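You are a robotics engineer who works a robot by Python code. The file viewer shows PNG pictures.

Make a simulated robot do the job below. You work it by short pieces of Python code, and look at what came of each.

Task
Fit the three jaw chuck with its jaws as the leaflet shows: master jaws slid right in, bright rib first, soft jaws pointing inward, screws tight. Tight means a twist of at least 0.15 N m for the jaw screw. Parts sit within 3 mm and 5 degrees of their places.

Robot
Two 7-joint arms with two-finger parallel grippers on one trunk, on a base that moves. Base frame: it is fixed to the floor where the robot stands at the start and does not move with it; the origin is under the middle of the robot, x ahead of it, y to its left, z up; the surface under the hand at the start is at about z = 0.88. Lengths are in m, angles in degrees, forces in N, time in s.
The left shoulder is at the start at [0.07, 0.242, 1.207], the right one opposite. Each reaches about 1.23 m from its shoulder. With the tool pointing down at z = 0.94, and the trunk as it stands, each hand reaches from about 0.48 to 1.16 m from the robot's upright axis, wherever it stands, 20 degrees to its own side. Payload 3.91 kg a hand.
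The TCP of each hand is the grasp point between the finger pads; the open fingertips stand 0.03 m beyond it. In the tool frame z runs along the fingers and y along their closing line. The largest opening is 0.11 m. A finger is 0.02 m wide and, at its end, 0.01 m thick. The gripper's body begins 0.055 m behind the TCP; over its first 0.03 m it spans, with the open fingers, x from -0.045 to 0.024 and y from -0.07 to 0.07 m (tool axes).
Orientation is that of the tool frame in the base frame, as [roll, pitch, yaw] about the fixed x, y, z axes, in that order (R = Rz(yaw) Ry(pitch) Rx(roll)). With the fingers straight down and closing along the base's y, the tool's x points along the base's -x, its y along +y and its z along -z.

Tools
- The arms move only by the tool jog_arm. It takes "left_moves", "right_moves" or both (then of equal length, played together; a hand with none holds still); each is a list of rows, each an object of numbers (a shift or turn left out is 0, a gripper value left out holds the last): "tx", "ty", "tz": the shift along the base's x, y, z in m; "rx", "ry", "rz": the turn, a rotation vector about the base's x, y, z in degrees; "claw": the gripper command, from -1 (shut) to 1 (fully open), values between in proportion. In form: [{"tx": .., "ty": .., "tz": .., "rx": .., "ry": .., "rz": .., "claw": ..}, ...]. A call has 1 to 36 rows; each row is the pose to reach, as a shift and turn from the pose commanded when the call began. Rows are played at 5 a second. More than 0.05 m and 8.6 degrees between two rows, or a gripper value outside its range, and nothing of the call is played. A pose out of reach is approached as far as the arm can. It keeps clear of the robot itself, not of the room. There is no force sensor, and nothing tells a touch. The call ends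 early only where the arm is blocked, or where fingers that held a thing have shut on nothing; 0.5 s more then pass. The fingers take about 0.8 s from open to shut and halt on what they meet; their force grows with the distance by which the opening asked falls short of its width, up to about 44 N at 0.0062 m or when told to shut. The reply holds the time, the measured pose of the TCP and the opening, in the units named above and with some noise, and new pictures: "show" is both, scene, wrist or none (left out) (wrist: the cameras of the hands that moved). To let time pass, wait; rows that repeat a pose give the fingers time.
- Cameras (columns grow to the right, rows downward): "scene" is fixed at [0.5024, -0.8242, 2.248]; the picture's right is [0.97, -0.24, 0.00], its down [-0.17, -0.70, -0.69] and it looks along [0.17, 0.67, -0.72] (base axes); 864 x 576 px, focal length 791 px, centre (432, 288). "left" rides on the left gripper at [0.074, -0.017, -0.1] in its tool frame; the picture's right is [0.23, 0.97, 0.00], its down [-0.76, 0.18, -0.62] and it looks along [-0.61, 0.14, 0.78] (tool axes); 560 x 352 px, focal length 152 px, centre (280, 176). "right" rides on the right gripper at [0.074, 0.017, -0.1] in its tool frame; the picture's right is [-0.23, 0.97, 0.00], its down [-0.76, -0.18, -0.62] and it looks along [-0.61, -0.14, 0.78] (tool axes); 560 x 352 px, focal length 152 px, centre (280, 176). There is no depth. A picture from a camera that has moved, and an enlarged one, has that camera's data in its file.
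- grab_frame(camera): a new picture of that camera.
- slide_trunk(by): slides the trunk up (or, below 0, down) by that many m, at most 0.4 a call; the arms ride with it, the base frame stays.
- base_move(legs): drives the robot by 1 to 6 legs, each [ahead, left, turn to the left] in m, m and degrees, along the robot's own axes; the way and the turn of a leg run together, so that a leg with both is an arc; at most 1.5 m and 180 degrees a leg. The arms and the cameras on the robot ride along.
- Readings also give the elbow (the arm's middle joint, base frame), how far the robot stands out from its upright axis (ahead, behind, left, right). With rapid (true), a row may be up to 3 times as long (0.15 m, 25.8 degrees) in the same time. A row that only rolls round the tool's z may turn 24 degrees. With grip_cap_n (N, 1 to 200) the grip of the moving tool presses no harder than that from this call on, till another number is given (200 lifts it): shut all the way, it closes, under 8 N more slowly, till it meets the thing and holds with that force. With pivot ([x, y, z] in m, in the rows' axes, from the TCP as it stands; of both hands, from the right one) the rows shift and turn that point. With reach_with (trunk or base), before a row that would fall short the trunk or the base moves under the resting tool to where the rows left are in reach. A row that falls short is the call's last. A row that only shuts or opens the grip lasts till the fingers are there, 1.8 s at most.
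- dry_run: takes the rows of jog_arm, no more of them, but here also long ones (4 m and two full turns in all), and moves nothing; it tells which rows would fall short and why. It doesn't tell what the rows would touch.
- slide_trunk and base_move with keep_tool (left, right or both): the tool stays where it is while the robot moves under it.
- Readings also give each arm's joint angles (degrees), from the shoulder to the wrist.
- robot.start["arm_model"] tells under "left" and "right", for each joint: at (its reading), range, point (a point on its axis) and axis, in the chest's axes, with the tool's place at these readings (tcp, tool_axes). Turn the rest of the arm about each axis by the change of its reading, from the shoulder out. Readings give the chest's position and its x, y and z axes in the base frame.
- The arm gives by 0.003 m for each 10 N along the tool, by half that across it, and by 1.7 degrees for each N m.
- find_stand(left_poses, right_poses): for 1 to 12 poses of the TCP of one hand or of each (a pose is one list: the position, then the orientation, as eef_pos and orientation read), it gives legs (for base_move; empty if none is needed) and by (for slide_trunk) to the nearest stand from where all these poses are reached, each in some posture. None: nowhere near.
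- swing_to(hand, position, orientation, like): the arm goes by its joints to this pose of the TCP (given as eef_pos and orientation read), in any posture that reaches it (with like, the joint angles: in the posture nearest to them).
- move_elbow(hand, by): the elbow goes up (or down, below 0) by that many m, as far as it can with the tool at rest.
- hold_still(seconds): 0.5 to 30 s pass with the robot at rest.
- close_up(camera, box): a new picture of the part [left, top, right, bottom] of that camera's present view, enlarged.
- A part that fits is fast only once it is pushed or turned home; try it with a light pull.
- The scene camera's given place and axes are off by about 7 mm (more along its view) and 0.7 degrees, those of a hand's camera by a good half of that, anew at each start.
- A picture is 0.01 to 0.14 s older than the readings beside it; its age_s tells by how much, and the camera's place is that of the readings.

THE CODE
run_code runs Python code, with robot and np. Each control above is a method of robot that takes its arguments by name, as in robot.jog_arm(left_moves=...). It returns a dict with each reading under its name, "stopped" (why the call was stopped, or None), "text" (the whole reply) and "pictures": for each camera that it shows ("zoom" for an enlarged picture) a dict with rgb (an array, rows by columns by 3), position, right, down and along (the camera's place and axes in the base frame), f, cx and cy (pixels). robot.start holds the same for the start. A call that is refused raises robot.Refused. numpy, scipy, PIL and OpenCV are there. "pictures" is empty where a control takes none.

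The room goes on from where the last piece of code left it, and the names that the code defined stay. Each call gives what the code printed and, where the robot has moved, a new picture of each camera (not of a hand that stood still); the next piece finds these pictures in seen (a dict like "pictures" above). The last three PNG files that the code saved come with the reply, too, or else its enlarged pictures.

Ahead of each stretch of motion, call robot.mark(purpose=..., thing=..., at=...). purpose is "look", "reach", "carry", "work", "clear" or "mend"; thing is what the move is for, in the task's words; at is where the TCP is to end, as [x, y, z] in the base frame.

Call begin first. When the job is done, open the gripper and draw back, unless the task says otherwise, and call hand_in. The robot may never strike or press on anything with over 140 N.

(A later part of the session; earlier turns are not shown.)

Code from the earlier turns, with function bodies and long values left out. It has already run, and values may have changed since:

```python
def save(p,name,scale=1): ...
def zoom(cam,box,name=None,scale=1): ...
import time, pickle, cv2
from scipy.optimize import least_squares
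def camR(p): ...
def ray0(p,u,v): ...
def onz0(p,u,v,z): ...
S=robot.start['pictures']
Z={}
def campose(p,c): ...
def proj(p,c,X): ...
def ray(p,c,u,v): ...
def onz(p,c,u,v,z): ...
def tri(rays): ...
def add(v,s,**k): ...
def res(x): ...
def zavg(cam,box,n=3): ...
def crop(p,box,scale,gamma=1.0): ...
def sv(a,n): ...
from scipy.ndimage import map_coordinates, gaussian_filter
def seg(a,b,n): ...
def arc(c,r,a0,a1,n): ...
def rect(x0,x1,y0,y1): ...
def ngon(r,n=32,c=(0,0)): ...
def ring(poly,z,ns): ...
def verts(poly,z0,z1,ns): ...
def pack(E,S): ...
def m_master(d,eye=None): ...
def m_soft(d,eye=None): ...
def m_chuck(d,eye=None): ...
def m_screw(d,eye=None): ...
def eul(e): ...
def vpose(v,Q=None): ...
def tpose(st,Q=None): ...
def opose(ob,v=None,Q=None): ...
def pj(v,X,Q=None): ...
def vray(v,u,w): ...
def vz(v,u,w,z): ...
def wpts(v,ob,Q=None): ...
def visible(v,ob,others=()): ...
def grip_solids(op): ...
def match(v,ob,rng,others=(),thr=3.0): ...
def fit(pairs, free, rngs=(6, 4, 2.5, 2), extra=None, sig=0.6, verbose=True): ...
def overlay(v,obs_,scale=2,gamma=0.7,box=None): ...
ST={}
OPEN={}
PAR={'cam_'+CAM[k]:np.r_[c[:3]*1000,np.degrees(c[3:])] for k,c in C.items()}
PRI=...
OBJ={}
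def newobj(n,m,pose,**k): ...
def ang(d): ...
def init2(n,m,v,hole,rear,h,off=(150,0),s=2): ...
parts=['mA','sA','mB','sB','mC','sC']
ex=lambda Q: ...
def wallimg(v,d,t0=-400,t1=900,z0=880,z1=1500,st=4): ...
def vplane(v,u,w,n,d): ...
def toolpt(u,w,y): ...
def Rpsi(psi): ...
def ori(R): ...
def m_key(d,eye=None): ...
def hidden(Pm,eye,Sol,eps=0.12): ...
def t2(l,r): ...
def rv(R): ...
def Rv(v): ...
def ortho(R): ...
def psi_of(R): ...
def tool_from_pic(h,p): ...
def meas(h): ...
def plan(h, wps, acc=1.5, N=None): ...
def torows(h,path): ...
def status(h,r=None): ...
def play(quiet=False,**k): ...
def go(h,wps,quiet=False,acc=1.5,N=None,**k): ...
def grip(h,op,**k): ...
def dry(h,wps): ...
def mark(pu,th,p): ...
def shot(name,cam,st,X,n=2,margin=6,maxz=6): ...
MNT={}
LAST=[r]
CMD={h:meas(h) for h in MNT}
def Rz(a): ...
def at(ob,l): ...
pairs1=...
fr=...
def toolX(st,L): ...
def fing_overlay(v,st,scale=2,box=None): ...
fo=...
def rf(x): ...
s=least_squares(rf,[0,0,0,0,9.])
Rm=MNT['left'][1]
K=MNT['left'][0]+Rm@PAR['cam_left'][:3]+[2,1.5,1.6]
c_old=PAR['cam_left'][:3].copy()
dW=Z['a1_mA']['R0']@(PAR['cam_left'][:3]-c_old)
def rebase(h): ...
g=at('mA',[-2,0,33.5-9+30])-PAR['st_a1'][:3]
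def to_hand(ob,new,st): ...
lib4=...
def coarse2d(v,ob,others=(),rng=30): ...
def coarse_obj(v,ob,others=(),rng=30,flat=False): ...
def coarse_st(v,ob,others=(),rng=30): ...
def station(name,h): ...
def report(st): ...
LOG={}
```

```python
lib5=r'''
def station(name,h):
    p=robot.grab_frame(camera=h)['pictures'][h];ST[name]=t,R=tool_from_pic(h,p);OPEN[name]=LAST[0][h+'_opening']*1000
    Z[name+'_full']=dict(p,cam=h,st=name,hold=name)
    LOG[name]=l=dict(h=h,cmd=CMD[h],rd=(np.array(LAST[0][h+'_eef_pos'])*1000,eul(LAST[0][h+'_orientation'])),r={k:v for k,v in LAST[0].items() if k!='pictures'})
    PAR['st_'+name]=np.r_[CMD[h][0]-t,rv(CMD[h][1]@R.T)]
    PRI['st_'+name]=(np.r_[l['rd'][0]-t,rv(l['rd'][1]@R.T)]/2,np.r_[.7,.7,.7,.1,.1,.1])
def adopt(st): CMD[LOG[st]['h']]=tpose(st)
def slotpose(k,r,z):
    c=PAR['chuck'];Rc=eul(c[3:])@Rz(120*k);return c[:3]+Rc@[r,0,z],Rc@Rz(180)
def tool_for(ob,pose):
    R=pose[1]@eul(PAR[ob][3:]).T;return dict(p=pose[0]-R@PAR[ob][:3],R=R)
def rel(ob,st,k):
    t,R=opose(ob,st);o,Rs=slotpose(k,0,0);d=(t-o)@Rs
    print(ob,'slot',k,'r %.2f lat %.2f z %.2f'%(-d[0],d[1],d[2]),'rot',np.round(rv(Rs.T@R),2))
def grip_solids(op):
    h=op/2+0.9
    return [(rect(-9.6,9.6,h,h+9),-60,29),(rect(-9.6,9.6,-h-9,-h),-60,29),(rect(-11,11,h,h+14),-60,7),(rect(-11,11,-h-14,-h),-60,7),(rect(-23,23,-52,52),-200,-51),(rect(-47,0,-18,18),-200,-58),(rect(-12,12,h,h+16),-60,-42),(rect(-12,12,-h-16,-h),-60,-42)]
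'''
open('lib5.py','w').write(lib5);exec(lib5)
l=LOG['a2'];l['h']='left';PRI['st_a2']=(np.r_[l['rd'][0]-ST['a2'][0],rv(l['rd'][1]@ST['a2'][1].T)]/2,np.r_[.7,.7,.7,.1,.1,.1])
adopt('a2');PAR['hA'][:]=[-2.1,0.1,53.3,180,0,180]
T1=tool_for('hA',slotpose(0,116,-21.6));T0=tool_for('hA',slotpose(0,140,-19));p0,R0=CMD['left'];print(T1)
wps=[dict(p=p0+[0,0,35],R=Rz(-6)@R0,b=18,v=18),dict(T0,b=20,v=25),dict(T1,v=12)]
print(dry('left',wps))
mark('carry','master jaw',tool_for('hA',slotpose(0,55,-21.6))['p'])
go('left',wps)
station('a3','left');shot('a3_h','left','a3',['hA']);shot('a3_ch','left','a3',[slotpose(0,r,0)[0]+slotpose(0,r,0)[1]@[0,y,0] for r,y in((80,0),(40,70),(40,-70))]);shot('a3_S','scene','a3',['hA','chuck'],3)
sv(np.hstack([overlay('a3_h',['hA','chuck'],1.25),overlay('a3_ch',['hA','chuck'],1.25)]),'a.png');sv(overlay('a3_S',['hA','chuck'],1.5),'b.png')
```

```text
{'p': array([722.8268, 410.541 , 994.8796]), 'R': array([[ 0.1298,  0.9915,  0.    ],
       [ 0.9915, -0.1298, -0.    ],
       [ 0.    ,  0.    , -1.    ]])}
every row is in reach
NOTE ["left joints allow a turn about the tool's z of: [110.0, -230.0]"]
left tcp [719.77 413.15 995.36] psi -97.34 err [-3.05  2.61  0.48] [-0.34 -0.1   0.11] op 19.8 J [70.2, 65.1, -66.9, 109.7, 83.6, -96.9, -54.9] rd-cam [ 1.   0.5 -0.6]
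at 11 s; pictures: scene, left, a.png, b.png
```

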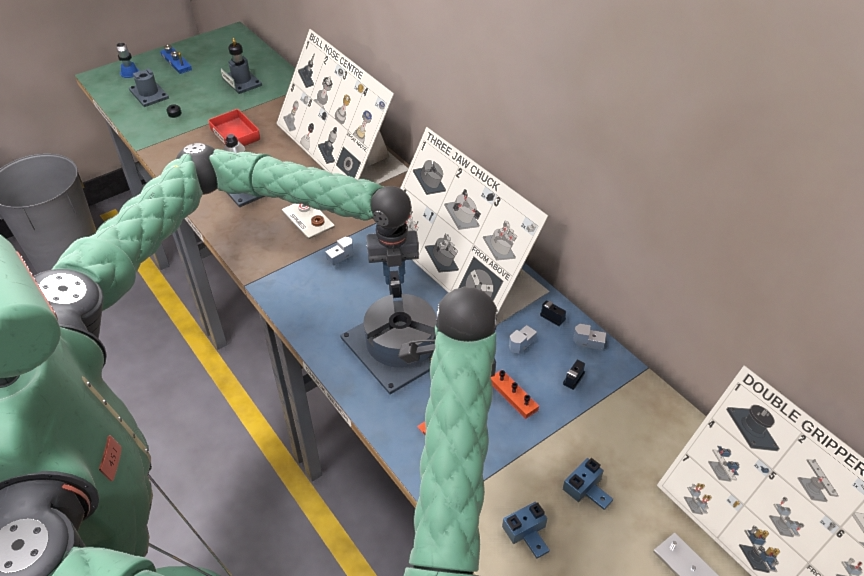

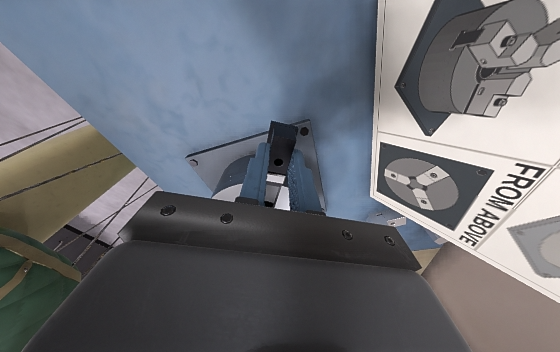

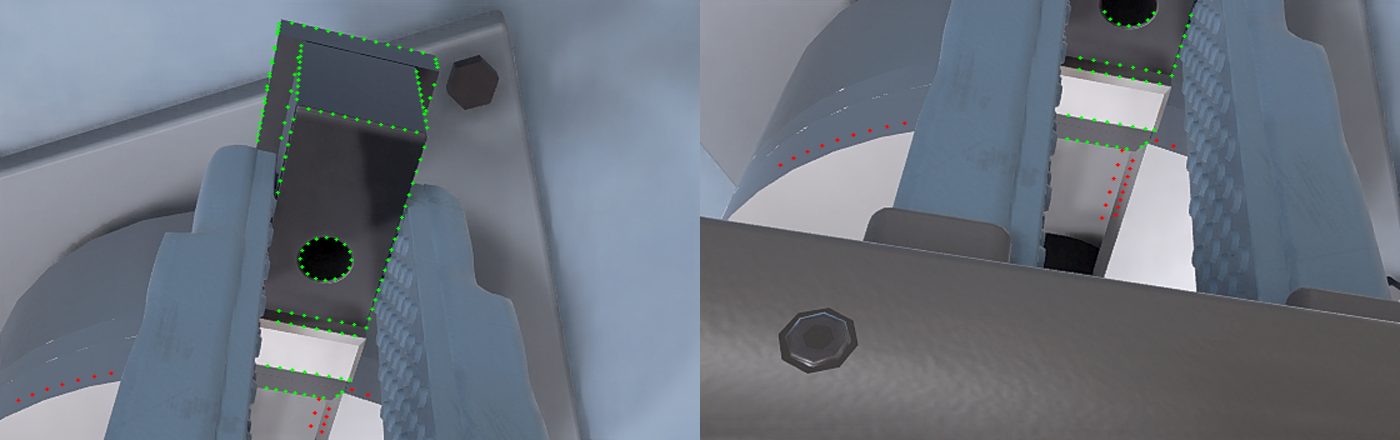

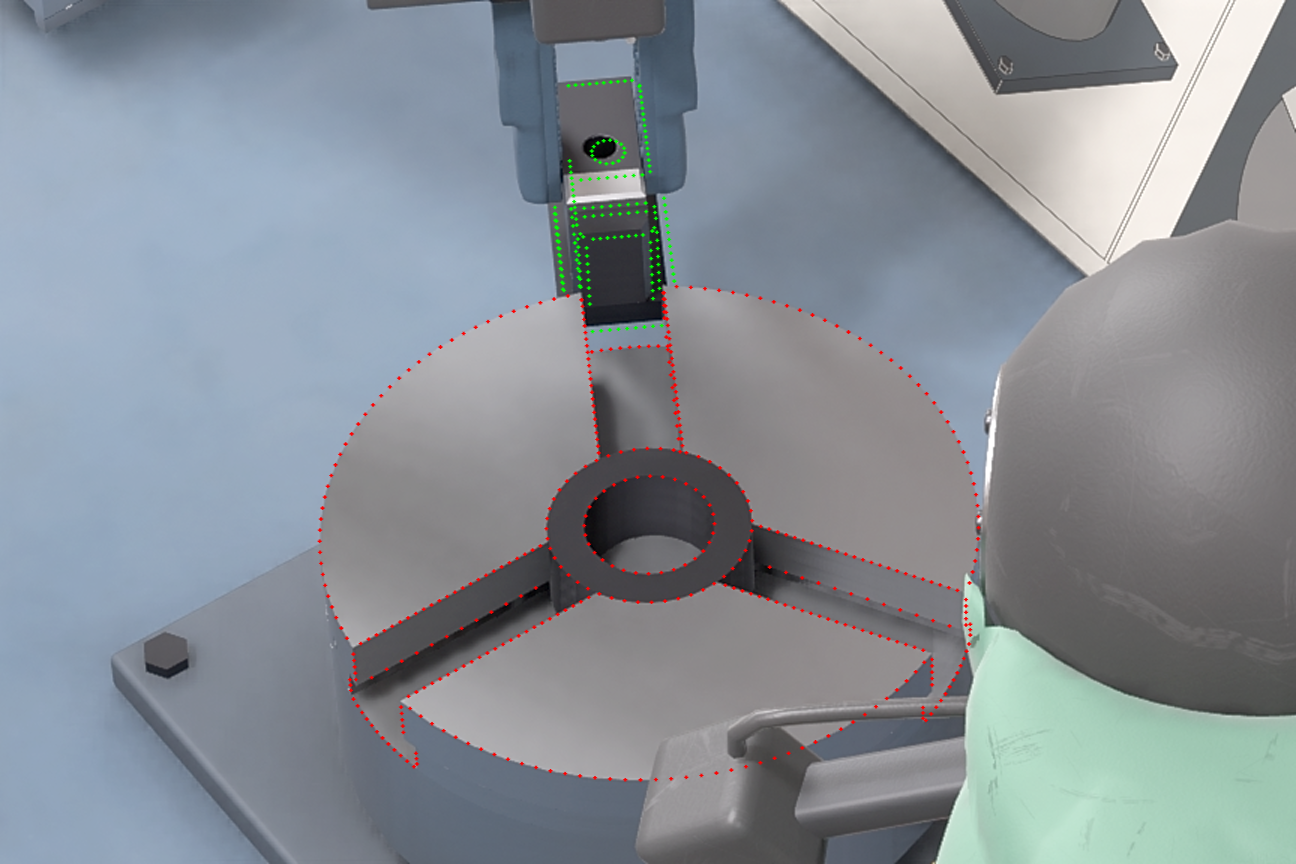

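```python
def conv(va,vb,uv):
    a,b=Z[va],Z[vb];uv=np.array(uv,float);return (uv-[a['cx'],a['cy']])/a['f']*b['f']+[b['cx'],b['cy']]
ARM=conv('S_ch','S_full0',[(405,320),(490,292),(620,290),(625,200),(645,60),(730,-30),(1000,-30),(1000,1700),(500,1700),(590,420),(470,455),(400,410)])
def smask(v):
    m=np.zeros((576,864),np.uint8)
    if ARM is not None: cv2.fillPoly(m,[conv('S_full0',v,ARM).astype(np.int32)],1)
    Z[v]['mask']=m
smask('a3_S');Z['L_ch'].pop('hold',None)
PAR['st_a3'][:3]+=[-1.6,1.7,0]
p3={'a3_S':['hA','chuck'],'a3_h':['hA','chuck'],'a3_ch':['hA','chuck']}
fit(p3,{'st_a3':range(6)},verbose=2);report('a3');rel('hA','a3',0)
fit(p3,{'st_a3':range(6),'hA':range(6)},verbose=2,rngs=(3,2,2));report('a3');rel('hA','a3',0)
pairs2={**pairs1,**p3,'a2_sA':['sA'],'a2_ch':['chuck'],'a2_mA':['hA'],'a2_S':['hA']}
fr2={**fr,'st_a2':range(6),'st_a3':range(6),'hA':range(6)}
def ex2(Q):
    t,R=opose('hA','a2',Q);return np.r_[ex(Q),(t[2]-Q['table'][0])/.05,R[:2,2]/0.002]
M=fit(pairs2,fr2,rngs=(3,2),extra=ex2,verbose=2);report('a2');report('a3');rel('hA','a3',0)
sv(overlay('a3_h',['hA','chuck'],2.5),'a.png');sv(overlay('a3_ch',['hA','chuck'],2.5),'b.png');sv(overlay('a3_S',['hA','chuck'],4,box=[300,30,520,280]),'c.png')
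```

```text
a3_S/hA n188 0.27; a3_S/chuck n390 0.10; a3_h/hA n143 0.50; a3_h/chuck n17 0.07; a3_ch/hA n43 0.53; a3_ch/chuck n24 0.09
st_a3 [ 1.38 -0.33 -0.51 -0.06  0.01 -0.07] sd [0.05 0.08 0.07 0.08 0.07 0.04]
a3 vis [721.15 412.82 994.85] | cmd-vis [ 1.67 -2.27  0.03] [ 0.39  0.09 -0.04] | rd-vis [-0.35  0.78 -0.05] [ 0.17 -0.08  0.02] | cam-vis [-1.38  0.33  0.51  0.06 -0.01  0.07]
hA slot 0 r 117.69 lat -1.82 z -21.62 rot [ 0.14 -0.38  0.04]
a3_S/hA n183 0.26; a3_S/chuck n390 0.10; a3_h/hA n143 0.20; a3_h/chuck n17 0.05; a3_ch/hA n44 0.16; a3_ch/chuck n24 0.11
st_a3 [ 1.47 -0.66 -0.94  0.01  0.1  -0.05] sd [0.06 0.1  0.1  0.08 0.07 0.04]
hA [ -1.94   0.21  52.86 180.48   0.18 180.09] sd [0.07 0.03 0.08 0.06 0.08 0.05]
a3 vis [721.24 412.49 994.42] | cmd-vis [ 1.58 -1.95  0.46] [ 0.33 -0.   -0.06] | rd-vis [-0.44  1.11  0.38] [ 0.1  -0.18 -0.01] | cam-vis [-1.47  0.66  0.94 -0.01 -0.1   0.05]
hA slot 0 r 117.59 lat -1.68 z -21.60 rot [ 0.52 -0.51 -0.03]
S_A/mA n209 0.14; S_A/sA n209 0.15; L_A/mA n221 0.17; L_A/sA n198 0.16; S_B/mB n191 0.33; S_B/mC n235 0.22; S_B/sB n195 0.13; S_B/sC n198 0.12; S_ch/chuck n390 0.11; L_ch/chuck n410 0.08; R_ch/chuck n319 0.15; a1_mA/mA n212 0.28; a1_sA/sA n205 0.17; a1_ch/chuck n305 0.10; S_scr/w0 n42 0.15; S_scr/w1 n42 0.15; S_scr/w2 n42 0.15; L_scr/w0 n43 0.05; L_scr/w1 n46 0.06; L_scr/w2 n46 0.08; R_scr/w0 n44 0.07; R_scr/w1 n37 0.08; R_scr/sB n170 0.15; R_scr/mB n129 0.25; a3_S/hA n187 0.21; a3_S/chuck n391 0.10; a3_h/hA n144 0.27; a3_h/chuck n17 0.07; a3_ch/hA n44 0.20; a3_ch/chuck n24 0.11; a2_sA/sA n204 0.15; a2_ch/chuck n117 0.07; a2_mA/hA n134 0.25; a2_S/hA n163 0.13
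mA [647.81 505.18 879.61   0.     0.     3.75] sd [0.45 0.43 0.58 0.13]
sA [613.83 608.53 879.6    0.     0.    24.75] sd [0.56 0.46 0.58 0.13]
mB [1068.    286.22  879.61    0.      0.    126.59] sd [0.68 1.06 0.58 0.17]
sB [ 978.12  234.    879.61    0.      0.   -147.31] sd [0.7  0.9  0.58 0.14]
mC [1051.54  110.38  879.61    0.      0.   -137.73] sd [0.92 1.07 0.58 0.14]
sC [1127.48  193.08  879.61    0.      0.    151.92] sd [0.83 1.2  0.58 0.16]
chuck [707.27 293.87 963.28   0.     0.    82.61] sd [0.52 0.48 0.55 0.12]
w0 [893.08 133.41 921.38   0.     0.     0.  ] sd [0.82 0.78 0.58]
w1 [908.41  96.57 921.38   0.     0.     0.  ] sd [0.88 0.82 0.58]
w2 [923.76  59.71 921.38   0.     0.     0.  ] sd [0.96 0.86 0.59]
table [879.61] sd [0.58]
cam_scene [  3.7    1.75 -14.55   0.28  -0.15   0.14] sd [2.79 0.86 1.74 0.02 0.09 0.09]
cam_left [ 1.16 -1.62  0.22 -0.3  -0.17  0.01] sd [0.33 0.36 0.37 0.06 0.09 0.11]
cam_right [ 3.01 -2.88 -0.26 -0.02  0.14  0.  ] sd [0.76 1.03 0.89 0.02 0.08 0.1 ]
d_master [24.8  30.05  9.93 33.69 13.97  7.36  3.36  1.92 12.05 22.05  4.06  4.22] sd [0.04 0.05 0.01 0.05 0.02 0.08 0.08 0.04 0.04 0.05 0.04 0.02]
d_soft [24.82 11.46 36.02 44.06 14.98  3.96 26.59 40.92  5.02 10.2   4.39 22.27  9.79] sd [0.05 0.04 0.06 0.07 0.02 0.08 0.06 0.07 0.08 0.08 0.02 0.11 0.1 ]
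d_chuck [79.81 24.93 15.8  10.29 21.98 14.31 14.02 73.    0.2 ] sd [0.08 0.03 0.03 0.02 0.07 0.11 0.05 0.03]
st_L0 [-0.52  0.42 -0.26  0.07 -0.02 -0.03] sd [0.38 0.4  0.39 0.06 0.06 0.05]
st_a1 [-0.54  0.1   0.32  0.04  0.03  0.01] sd [0.37 0.38 0.35 0.05 0.06 0.05]
st_a2 [ 1.34 -0.91  0.56 -0.05  0.06 -0.01] sd [0.38 0.38 0.36 0.05 0.06 0.05]
st_a3 [ 0.92  0.06 -0.55 -0.01  0.09 -0.07] sd [0.51 0.52 0.35 0.09 0.07 0.06]
hA [ -2.06   0.26  53.31 180.35   0.09 180.06] sd [0.35 0.35 0.43 0.07 0.07 0.14]
a2 vis [645.86 504.75 932.98] | cmd-vis [0.63 0.13 0.81] [ 0.01 -0.2  -0.24] | rd-vis [-0.06  0.05  0.02] [ 0.   -0.   -0.09] | cam-vis [-1.34  0.91 -0.56  0.05 -0.06  0.01]
a3 vis [720.7  413.21 994.81] | cmd-vis [ 2.13 -2.67  0.07] [ 0.34  0.01 -0.04] | rd-vis [ 0.1   0.39 -0.01] [ 0.12 -0.16  0.02] | cam-vis [-0.92 -0.06  0.55  0.01 -0.09  0.07]
hA slot 0 r 117.70 lat -1.73 z -21.76 rot [ 0.4  -0.42 -0.08]
at 11 s; pictures: a.png, b.png, c.png
```

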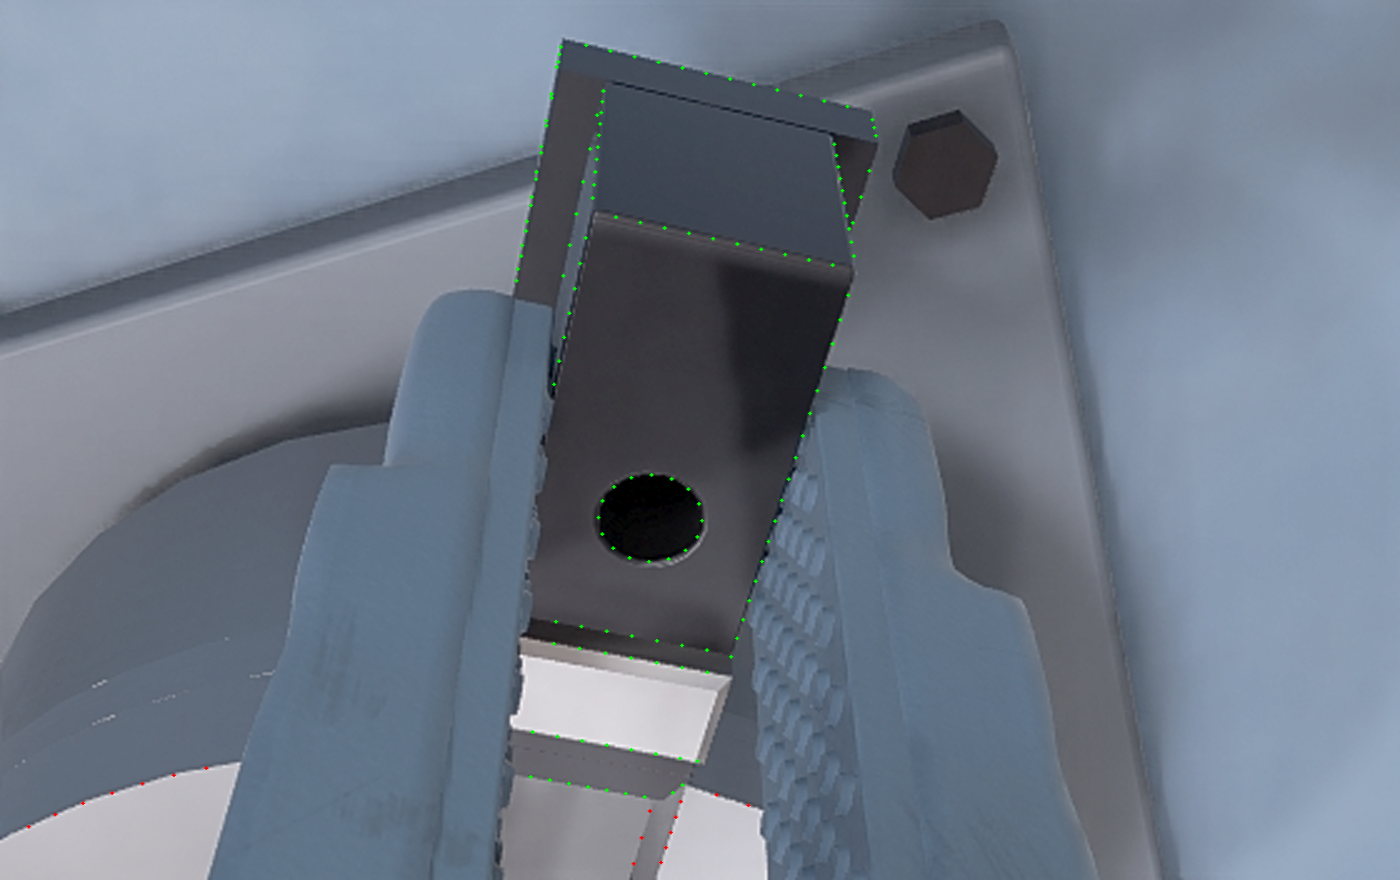

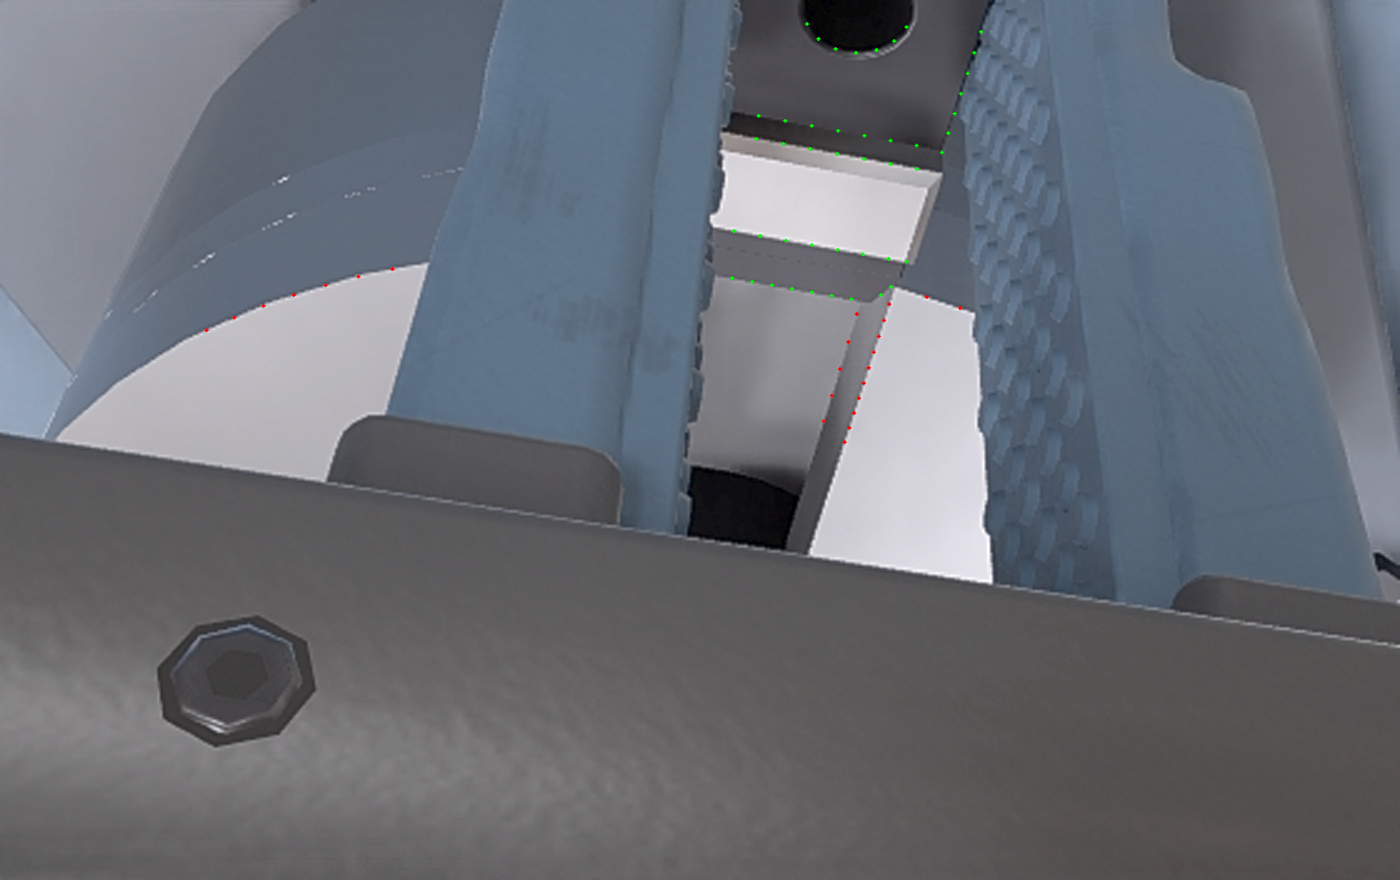

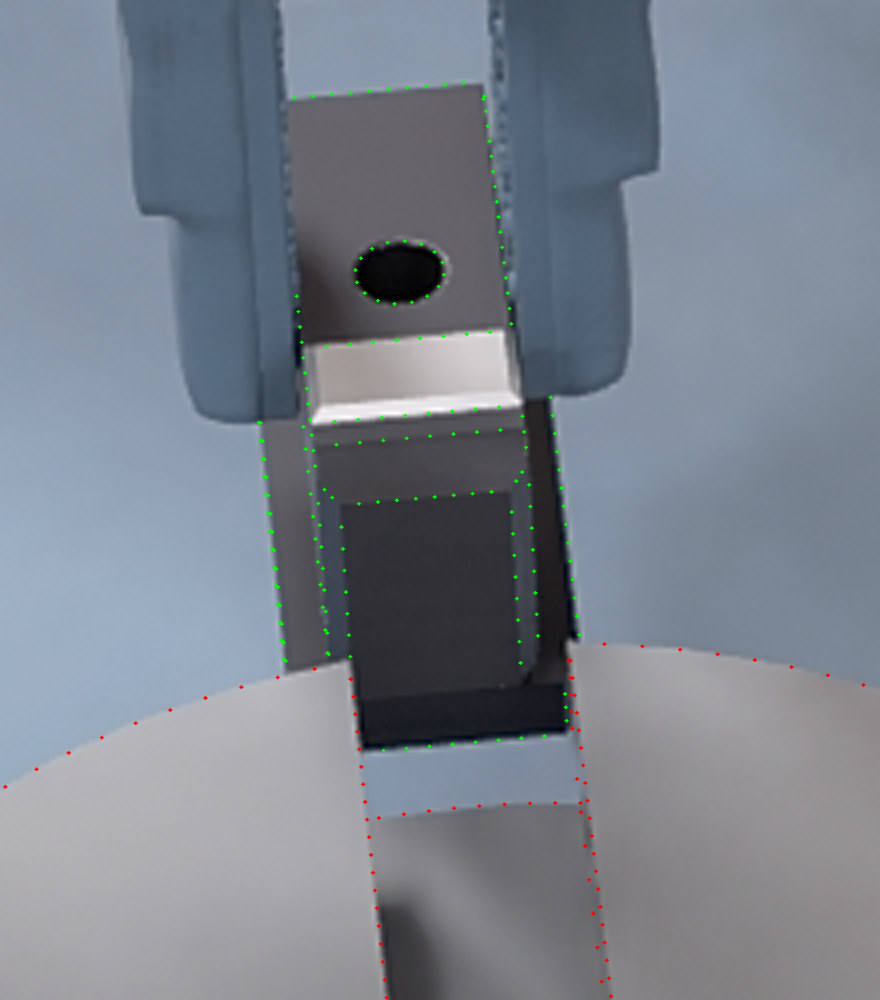

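```python
lib6=r'''
def grip_solids(op):
    h=op/2+0.9
    return [(rect(-9.6,9.6,h,h+9),-60,29),(rect(-9.6,9.6,-h-9,-h),-60,29),(rect(-11,11,h,h+14),-60,7),(rect(-11,11,-h-14,-h),-60,7),(rect(-23,23,-50,50),-200,-55),(rect(-47,0,-18,18),-200,-58),(rect(-12,12,h,h+16),-60,-44),(rect(-12,12,-h-16,-h),-60,-44)]
def look_slot(st,ob,k,others=(),show=True,free_ob=False,init=None,rngs=(6,4,2.5,2)):
    station(st,'left');r=np.hypot(*(opose(ob,st)[0]-PAR['chuck'][:3])[:2])
    if init=='rd': PAR['st_'+st][:]=PRI['st_'+st][0]
    shot(st+'_h','left',st,[ob]);shot(st+'_ch','left',st,np.vstack([wpts(st+'_full','chuck')[0][visible(st+'_full','chuck',[ob])[3]]]));shot(st+'_S','scene',st,[ob,'chuck'],3);smask(st+'_S')
    L=[ob,'chuck']+list(others);pp={st+'_S':L,st+'_h':L,st+'_ch':L}
    d=coarse2d(st+'_S',ob,L,10);rr=opose(ob,st)[0]-vpose(st+'_S')[0];PAR['st_'+st][:3]+=d-rr*d[2]/rr[2]
    fit(pp,{'st_'+st:range(6)},rngs=rngs,verbose=0 if free_ob else 2)
    if free_ob: fit(pp,{'st_'+st:range(6),ob:range(6)},rngs=(3,2),verbose=2)
    report(st);rel(ob,st,k)
    if show: sv(np.vstack([np.hstack([overlay(st+'_h',L,1.25),overlay(st+'_ch',L,1.25)]),cv2.resize(overlay(st+'_S',L,1.62),(1400,933))]),'a.png')
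    return pp
'''
open('lib6.py','w').write(lib6);exec(lib6)
adopt('a3')
go('left',[dict(tool_for('hA',slotpose(0,113.5,-21.6)),v=3,b=1),dict(tool_for('hA',slotpose(0,106.5,-21.6)),v=3)])
pp4=look_slot('a4','hA',0)
```

```text
NOTE ["left joints allow a turn about the tool's z of: [110.0, -220.0]"]
left tcp [721.44 400.41 995.1 ] psi -97.46 err [ 0.15 -1.03  0.12] [ 0.21  0.13 -0.12] op 19.8 J [70.5, 63.8, -67.1, 109.7, 83.3, -98.0, -53.7] rd-cam [-0.  -0.  -0.8]
a4_S/hA n152 0.26; a4_S/chuck n378 0.10; a4_h/hA n144 0.27; a4_h/chuck n12 0.10; a4_ch/hA n46 0.23; a4_ch/chuck n36 0.11
st_a4 [ 0.72  0.74 -0.33 -0.08  0.05  0.05] sd [0.06 0.07 0.07 0.08 0.07 0.04]
a4 vis [722.17 401.15 994.77] | cmd-vis [-0.87  0.29  0.21] [-0.12 -0.18  0.07] | rd-vis [-0.77 -0.75 -0.47] [ 0.11 -0.06 -0.09] | cam-vis [-0.72 -0.74  0.33  0.08 -0.05 -0.05]
hA slot 0 r 106.42 lat 0.72 z -21.82 rot [-0.19  0.1  -0.07]
at 12 s; pictures: scene, left, a.png
```

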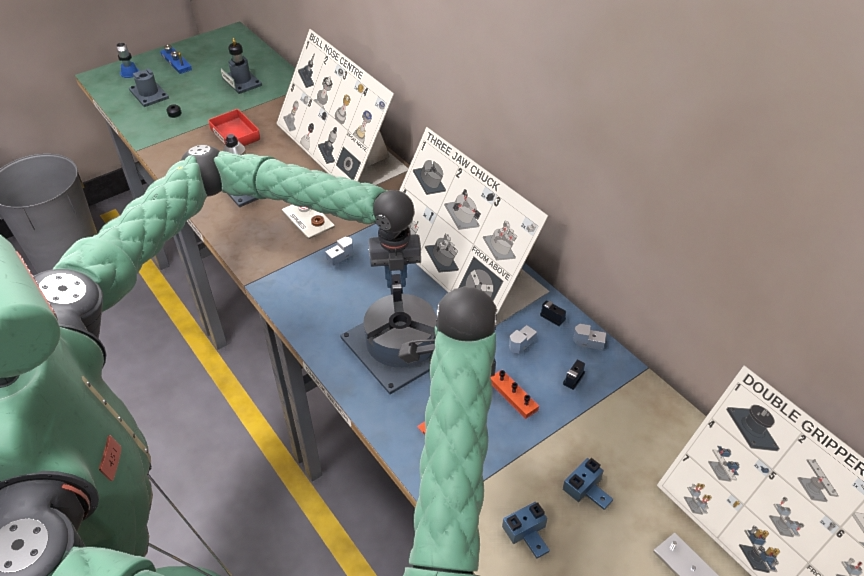

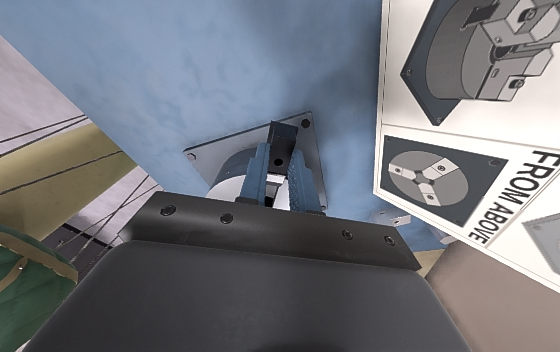

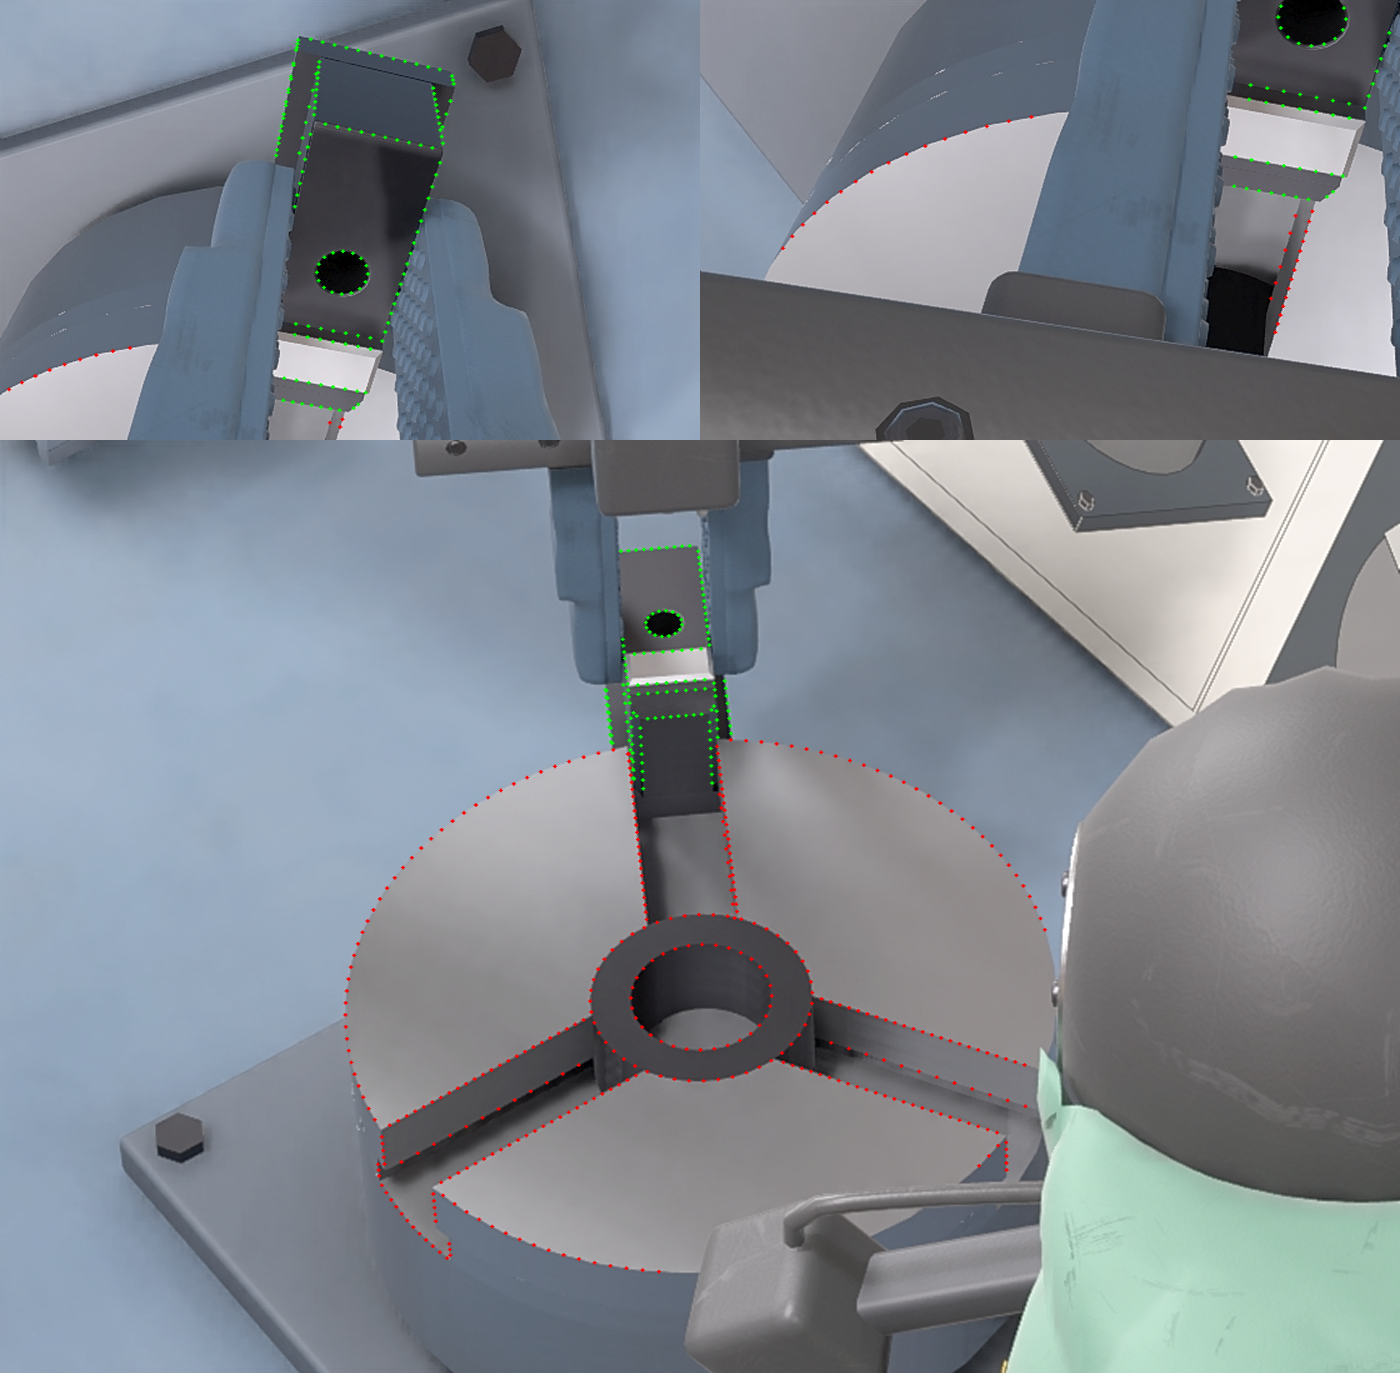

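```python
def adopt_part(st,f):
    h=LOG[st]['h'];t,R=tpose(st);p0,R0=CMD[h];CMD[h]=(p0+f*(t-p0),Rv(f*rv(R@R0.T))@R0)
adopt_part('a4',0.7)
T=tool_for('hA',slotpose(0,54.3,-21.6));mark('work','master jaw',T['p'])
go('left',[dict(tool_for('hA',slotpose(0,100,-21.6)),v=4),dict(tool_for('hA',slotpose(0,60,-21.6)),v=7),dict(T,v=3)])
pp5=look_slot('a5','hA',0)
```

```text
NOTE ["left joints allow a turn about the tool's z of: [120.0, -220.0]"]
left tcp [715.49 349.48 994.26] psi -97.35 err [ 0.91 -0.2  -0.73] [-0.11 -0.28 -0.01] op 19.8 J [70.3, 60.6, -66.9, 112.3, 82.9, -98.7, -48.2] rd-cam [-0.1 -0.1  1.1]
a5_S/hA n109 0.38; a5_S/chuck n314 0.09; a5_h/hA n75 0.45; a5_h/chuck n65 0.30; a5_ch/hA n81 0.61; a5_ch/chuck n124 0.33
st_a5 [-0.78  0.26  1.48  0.17  0.04 -0.1 ] sd [0.03 0.03 0.05 0.05 0.05 0.03]
a5 vis [714.71 349.74 995.74] | cmd-vis [-0.13 -0.06 -0.75] [-0.06  0.23  0.11] | rd-vis [ 0.69 -0.34 -0.34] [-0.28  0.01  0.05] | cam-vis [ 0.78 -0.26 -1.48 -0.17 -0.04  0.1 ]
hA slot 0 r 54.46 lat 0.32 z -20.85 rot [ 0.22  0.09 -0.11]
at 15 s; pictures: scene, left, a.png
```

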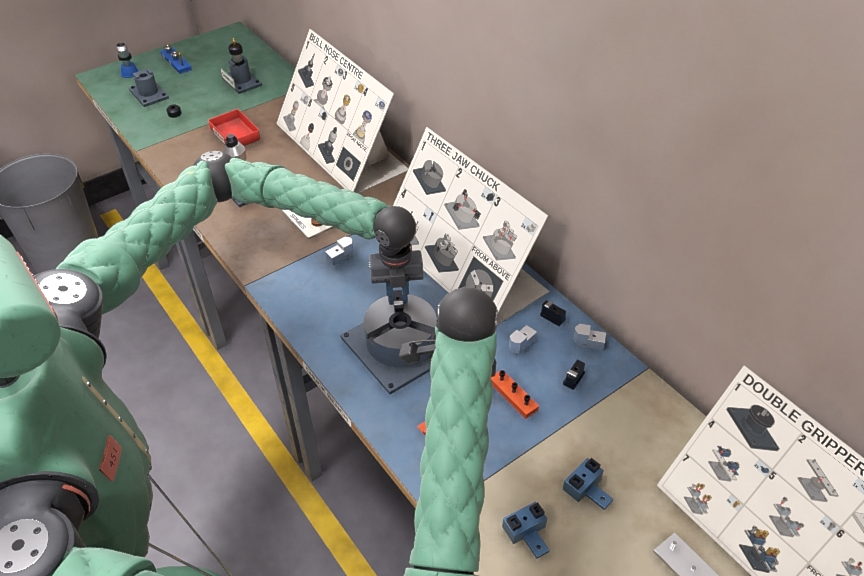

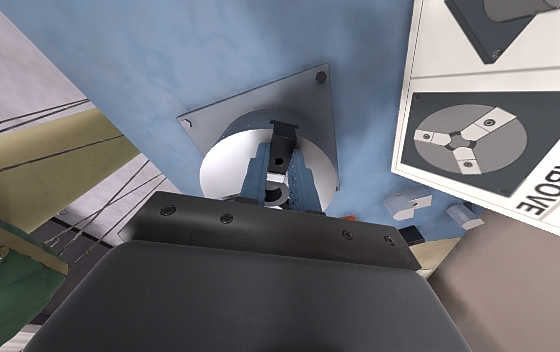

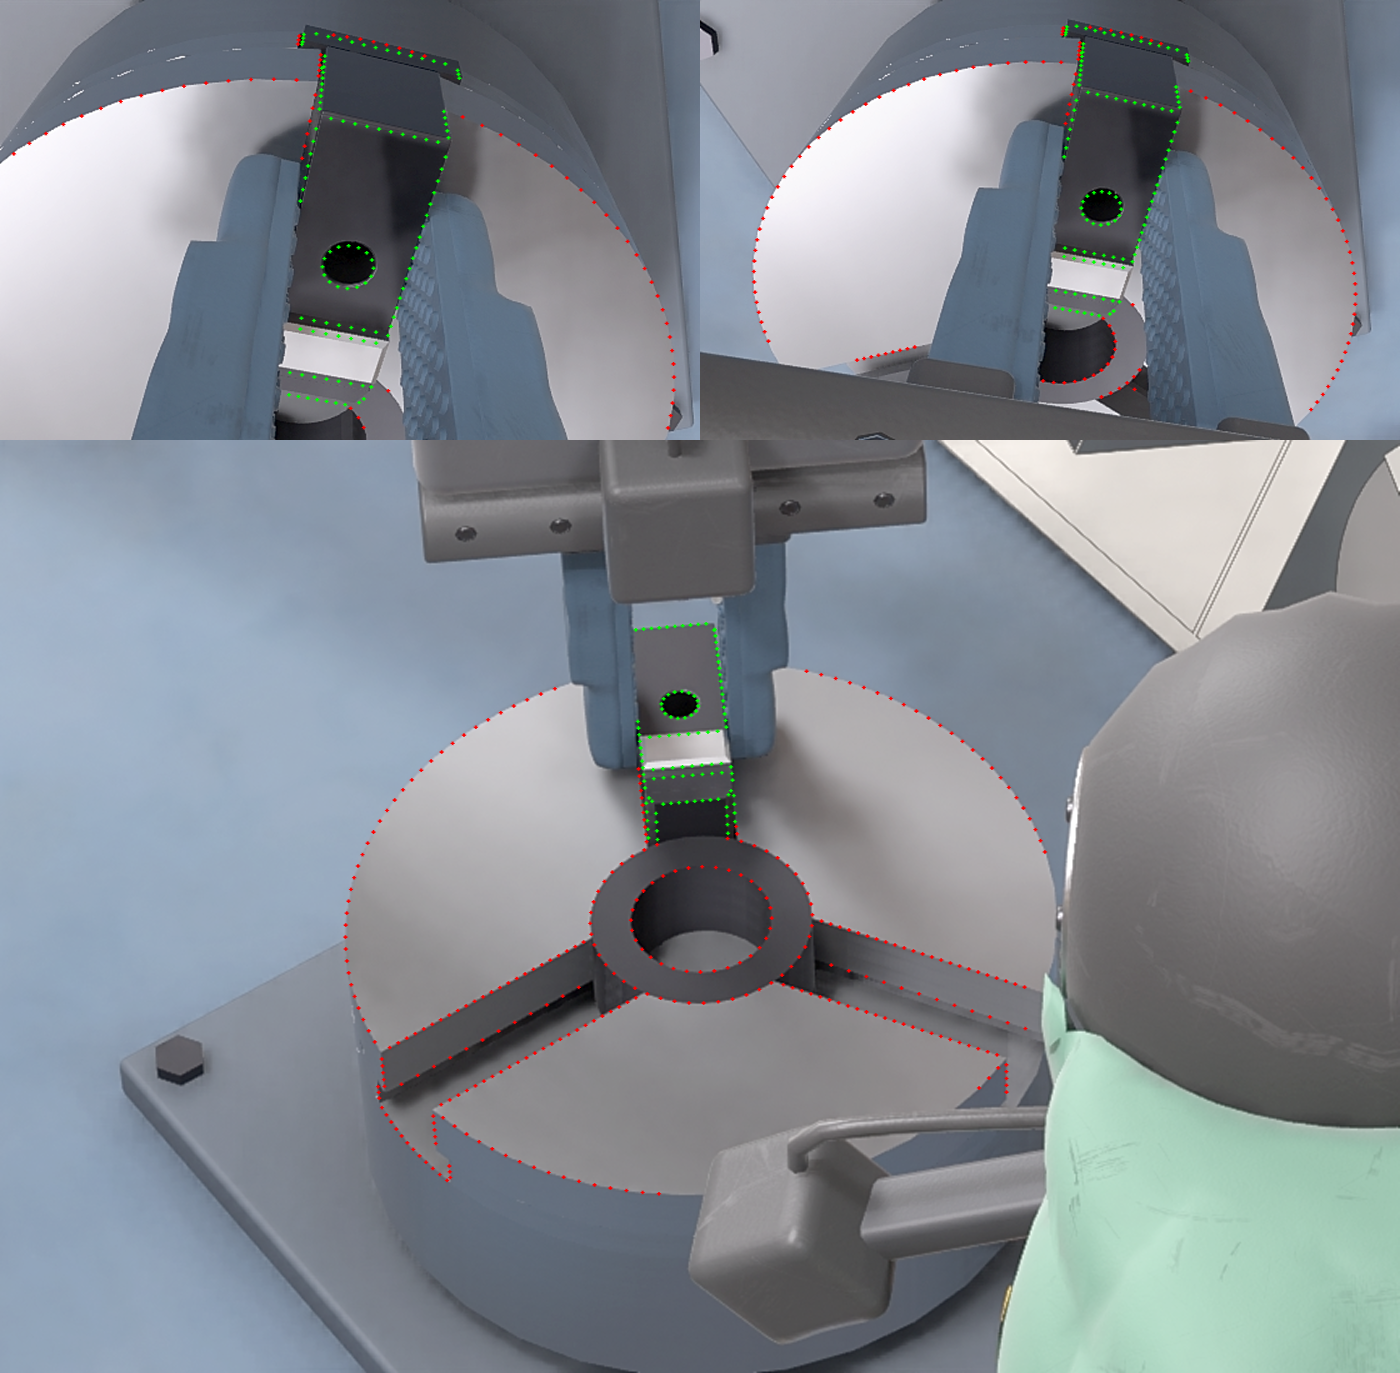

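```python
newobj('hA5','master',PAR['hA'],hand=True)
pp5={v:['hA5','chuck'] for v in pp5}
fit(pp5,{'st_a5':range(6),'hA5':range(6)},rngs=(4,3,2),verbose=2);report('a5');rel('hA5','a5',0)
sv(overlay('a5_h',['hA5','chuck'],2.5),'a.png')
shot('a5_B','left','a5',['sB','mB','mC']);sv(overlay('a5_B',['sB','mB','mC'],2),'b.png')
Z['a5_leaf']=zavg('left',[400,85,560,190],2);sv(crop(Z['a5_leaf'],[0,0,560,352],2),'c.png')
```

```text
a5_S/hA5 n107 0.26; a5_S/chuck n316 0.09; a5_h/hA5 n120 0.24; a5_h/chuck n59 0.23; a5_ch/hA5 n120 0.22; a5_ch/chuck n117 0.15
st_a5 [-0.76  0.18  0.88 -0.05  0.08 -0.08] sd [0.03 0.03 0.07 0.06 0.04 0.02]
hA5 [ -0.99   0.05  53.27 180.02  -0.19 180.25] sd [0.04 0.05 0.05 0.1  0.06 0.06]
a5 vis [714.73 349.65 995.14] | cmd-vis [-0.15  0.02 -0.16] [0.16 0.2  0.09] | rd-vis [ 0.67 -0.25  0.26] [-0.06 -0.02  0.03] | cam-vis [ 0.76 -0.18 -0.88  0.05 -0.08  0.08]
hA5 slot 0 r 55.25 lat 0.14 z -21.41 rot [-0.11  0.15 -0.28]
at 15 s; pictures: a.png, b.png, c.png
```

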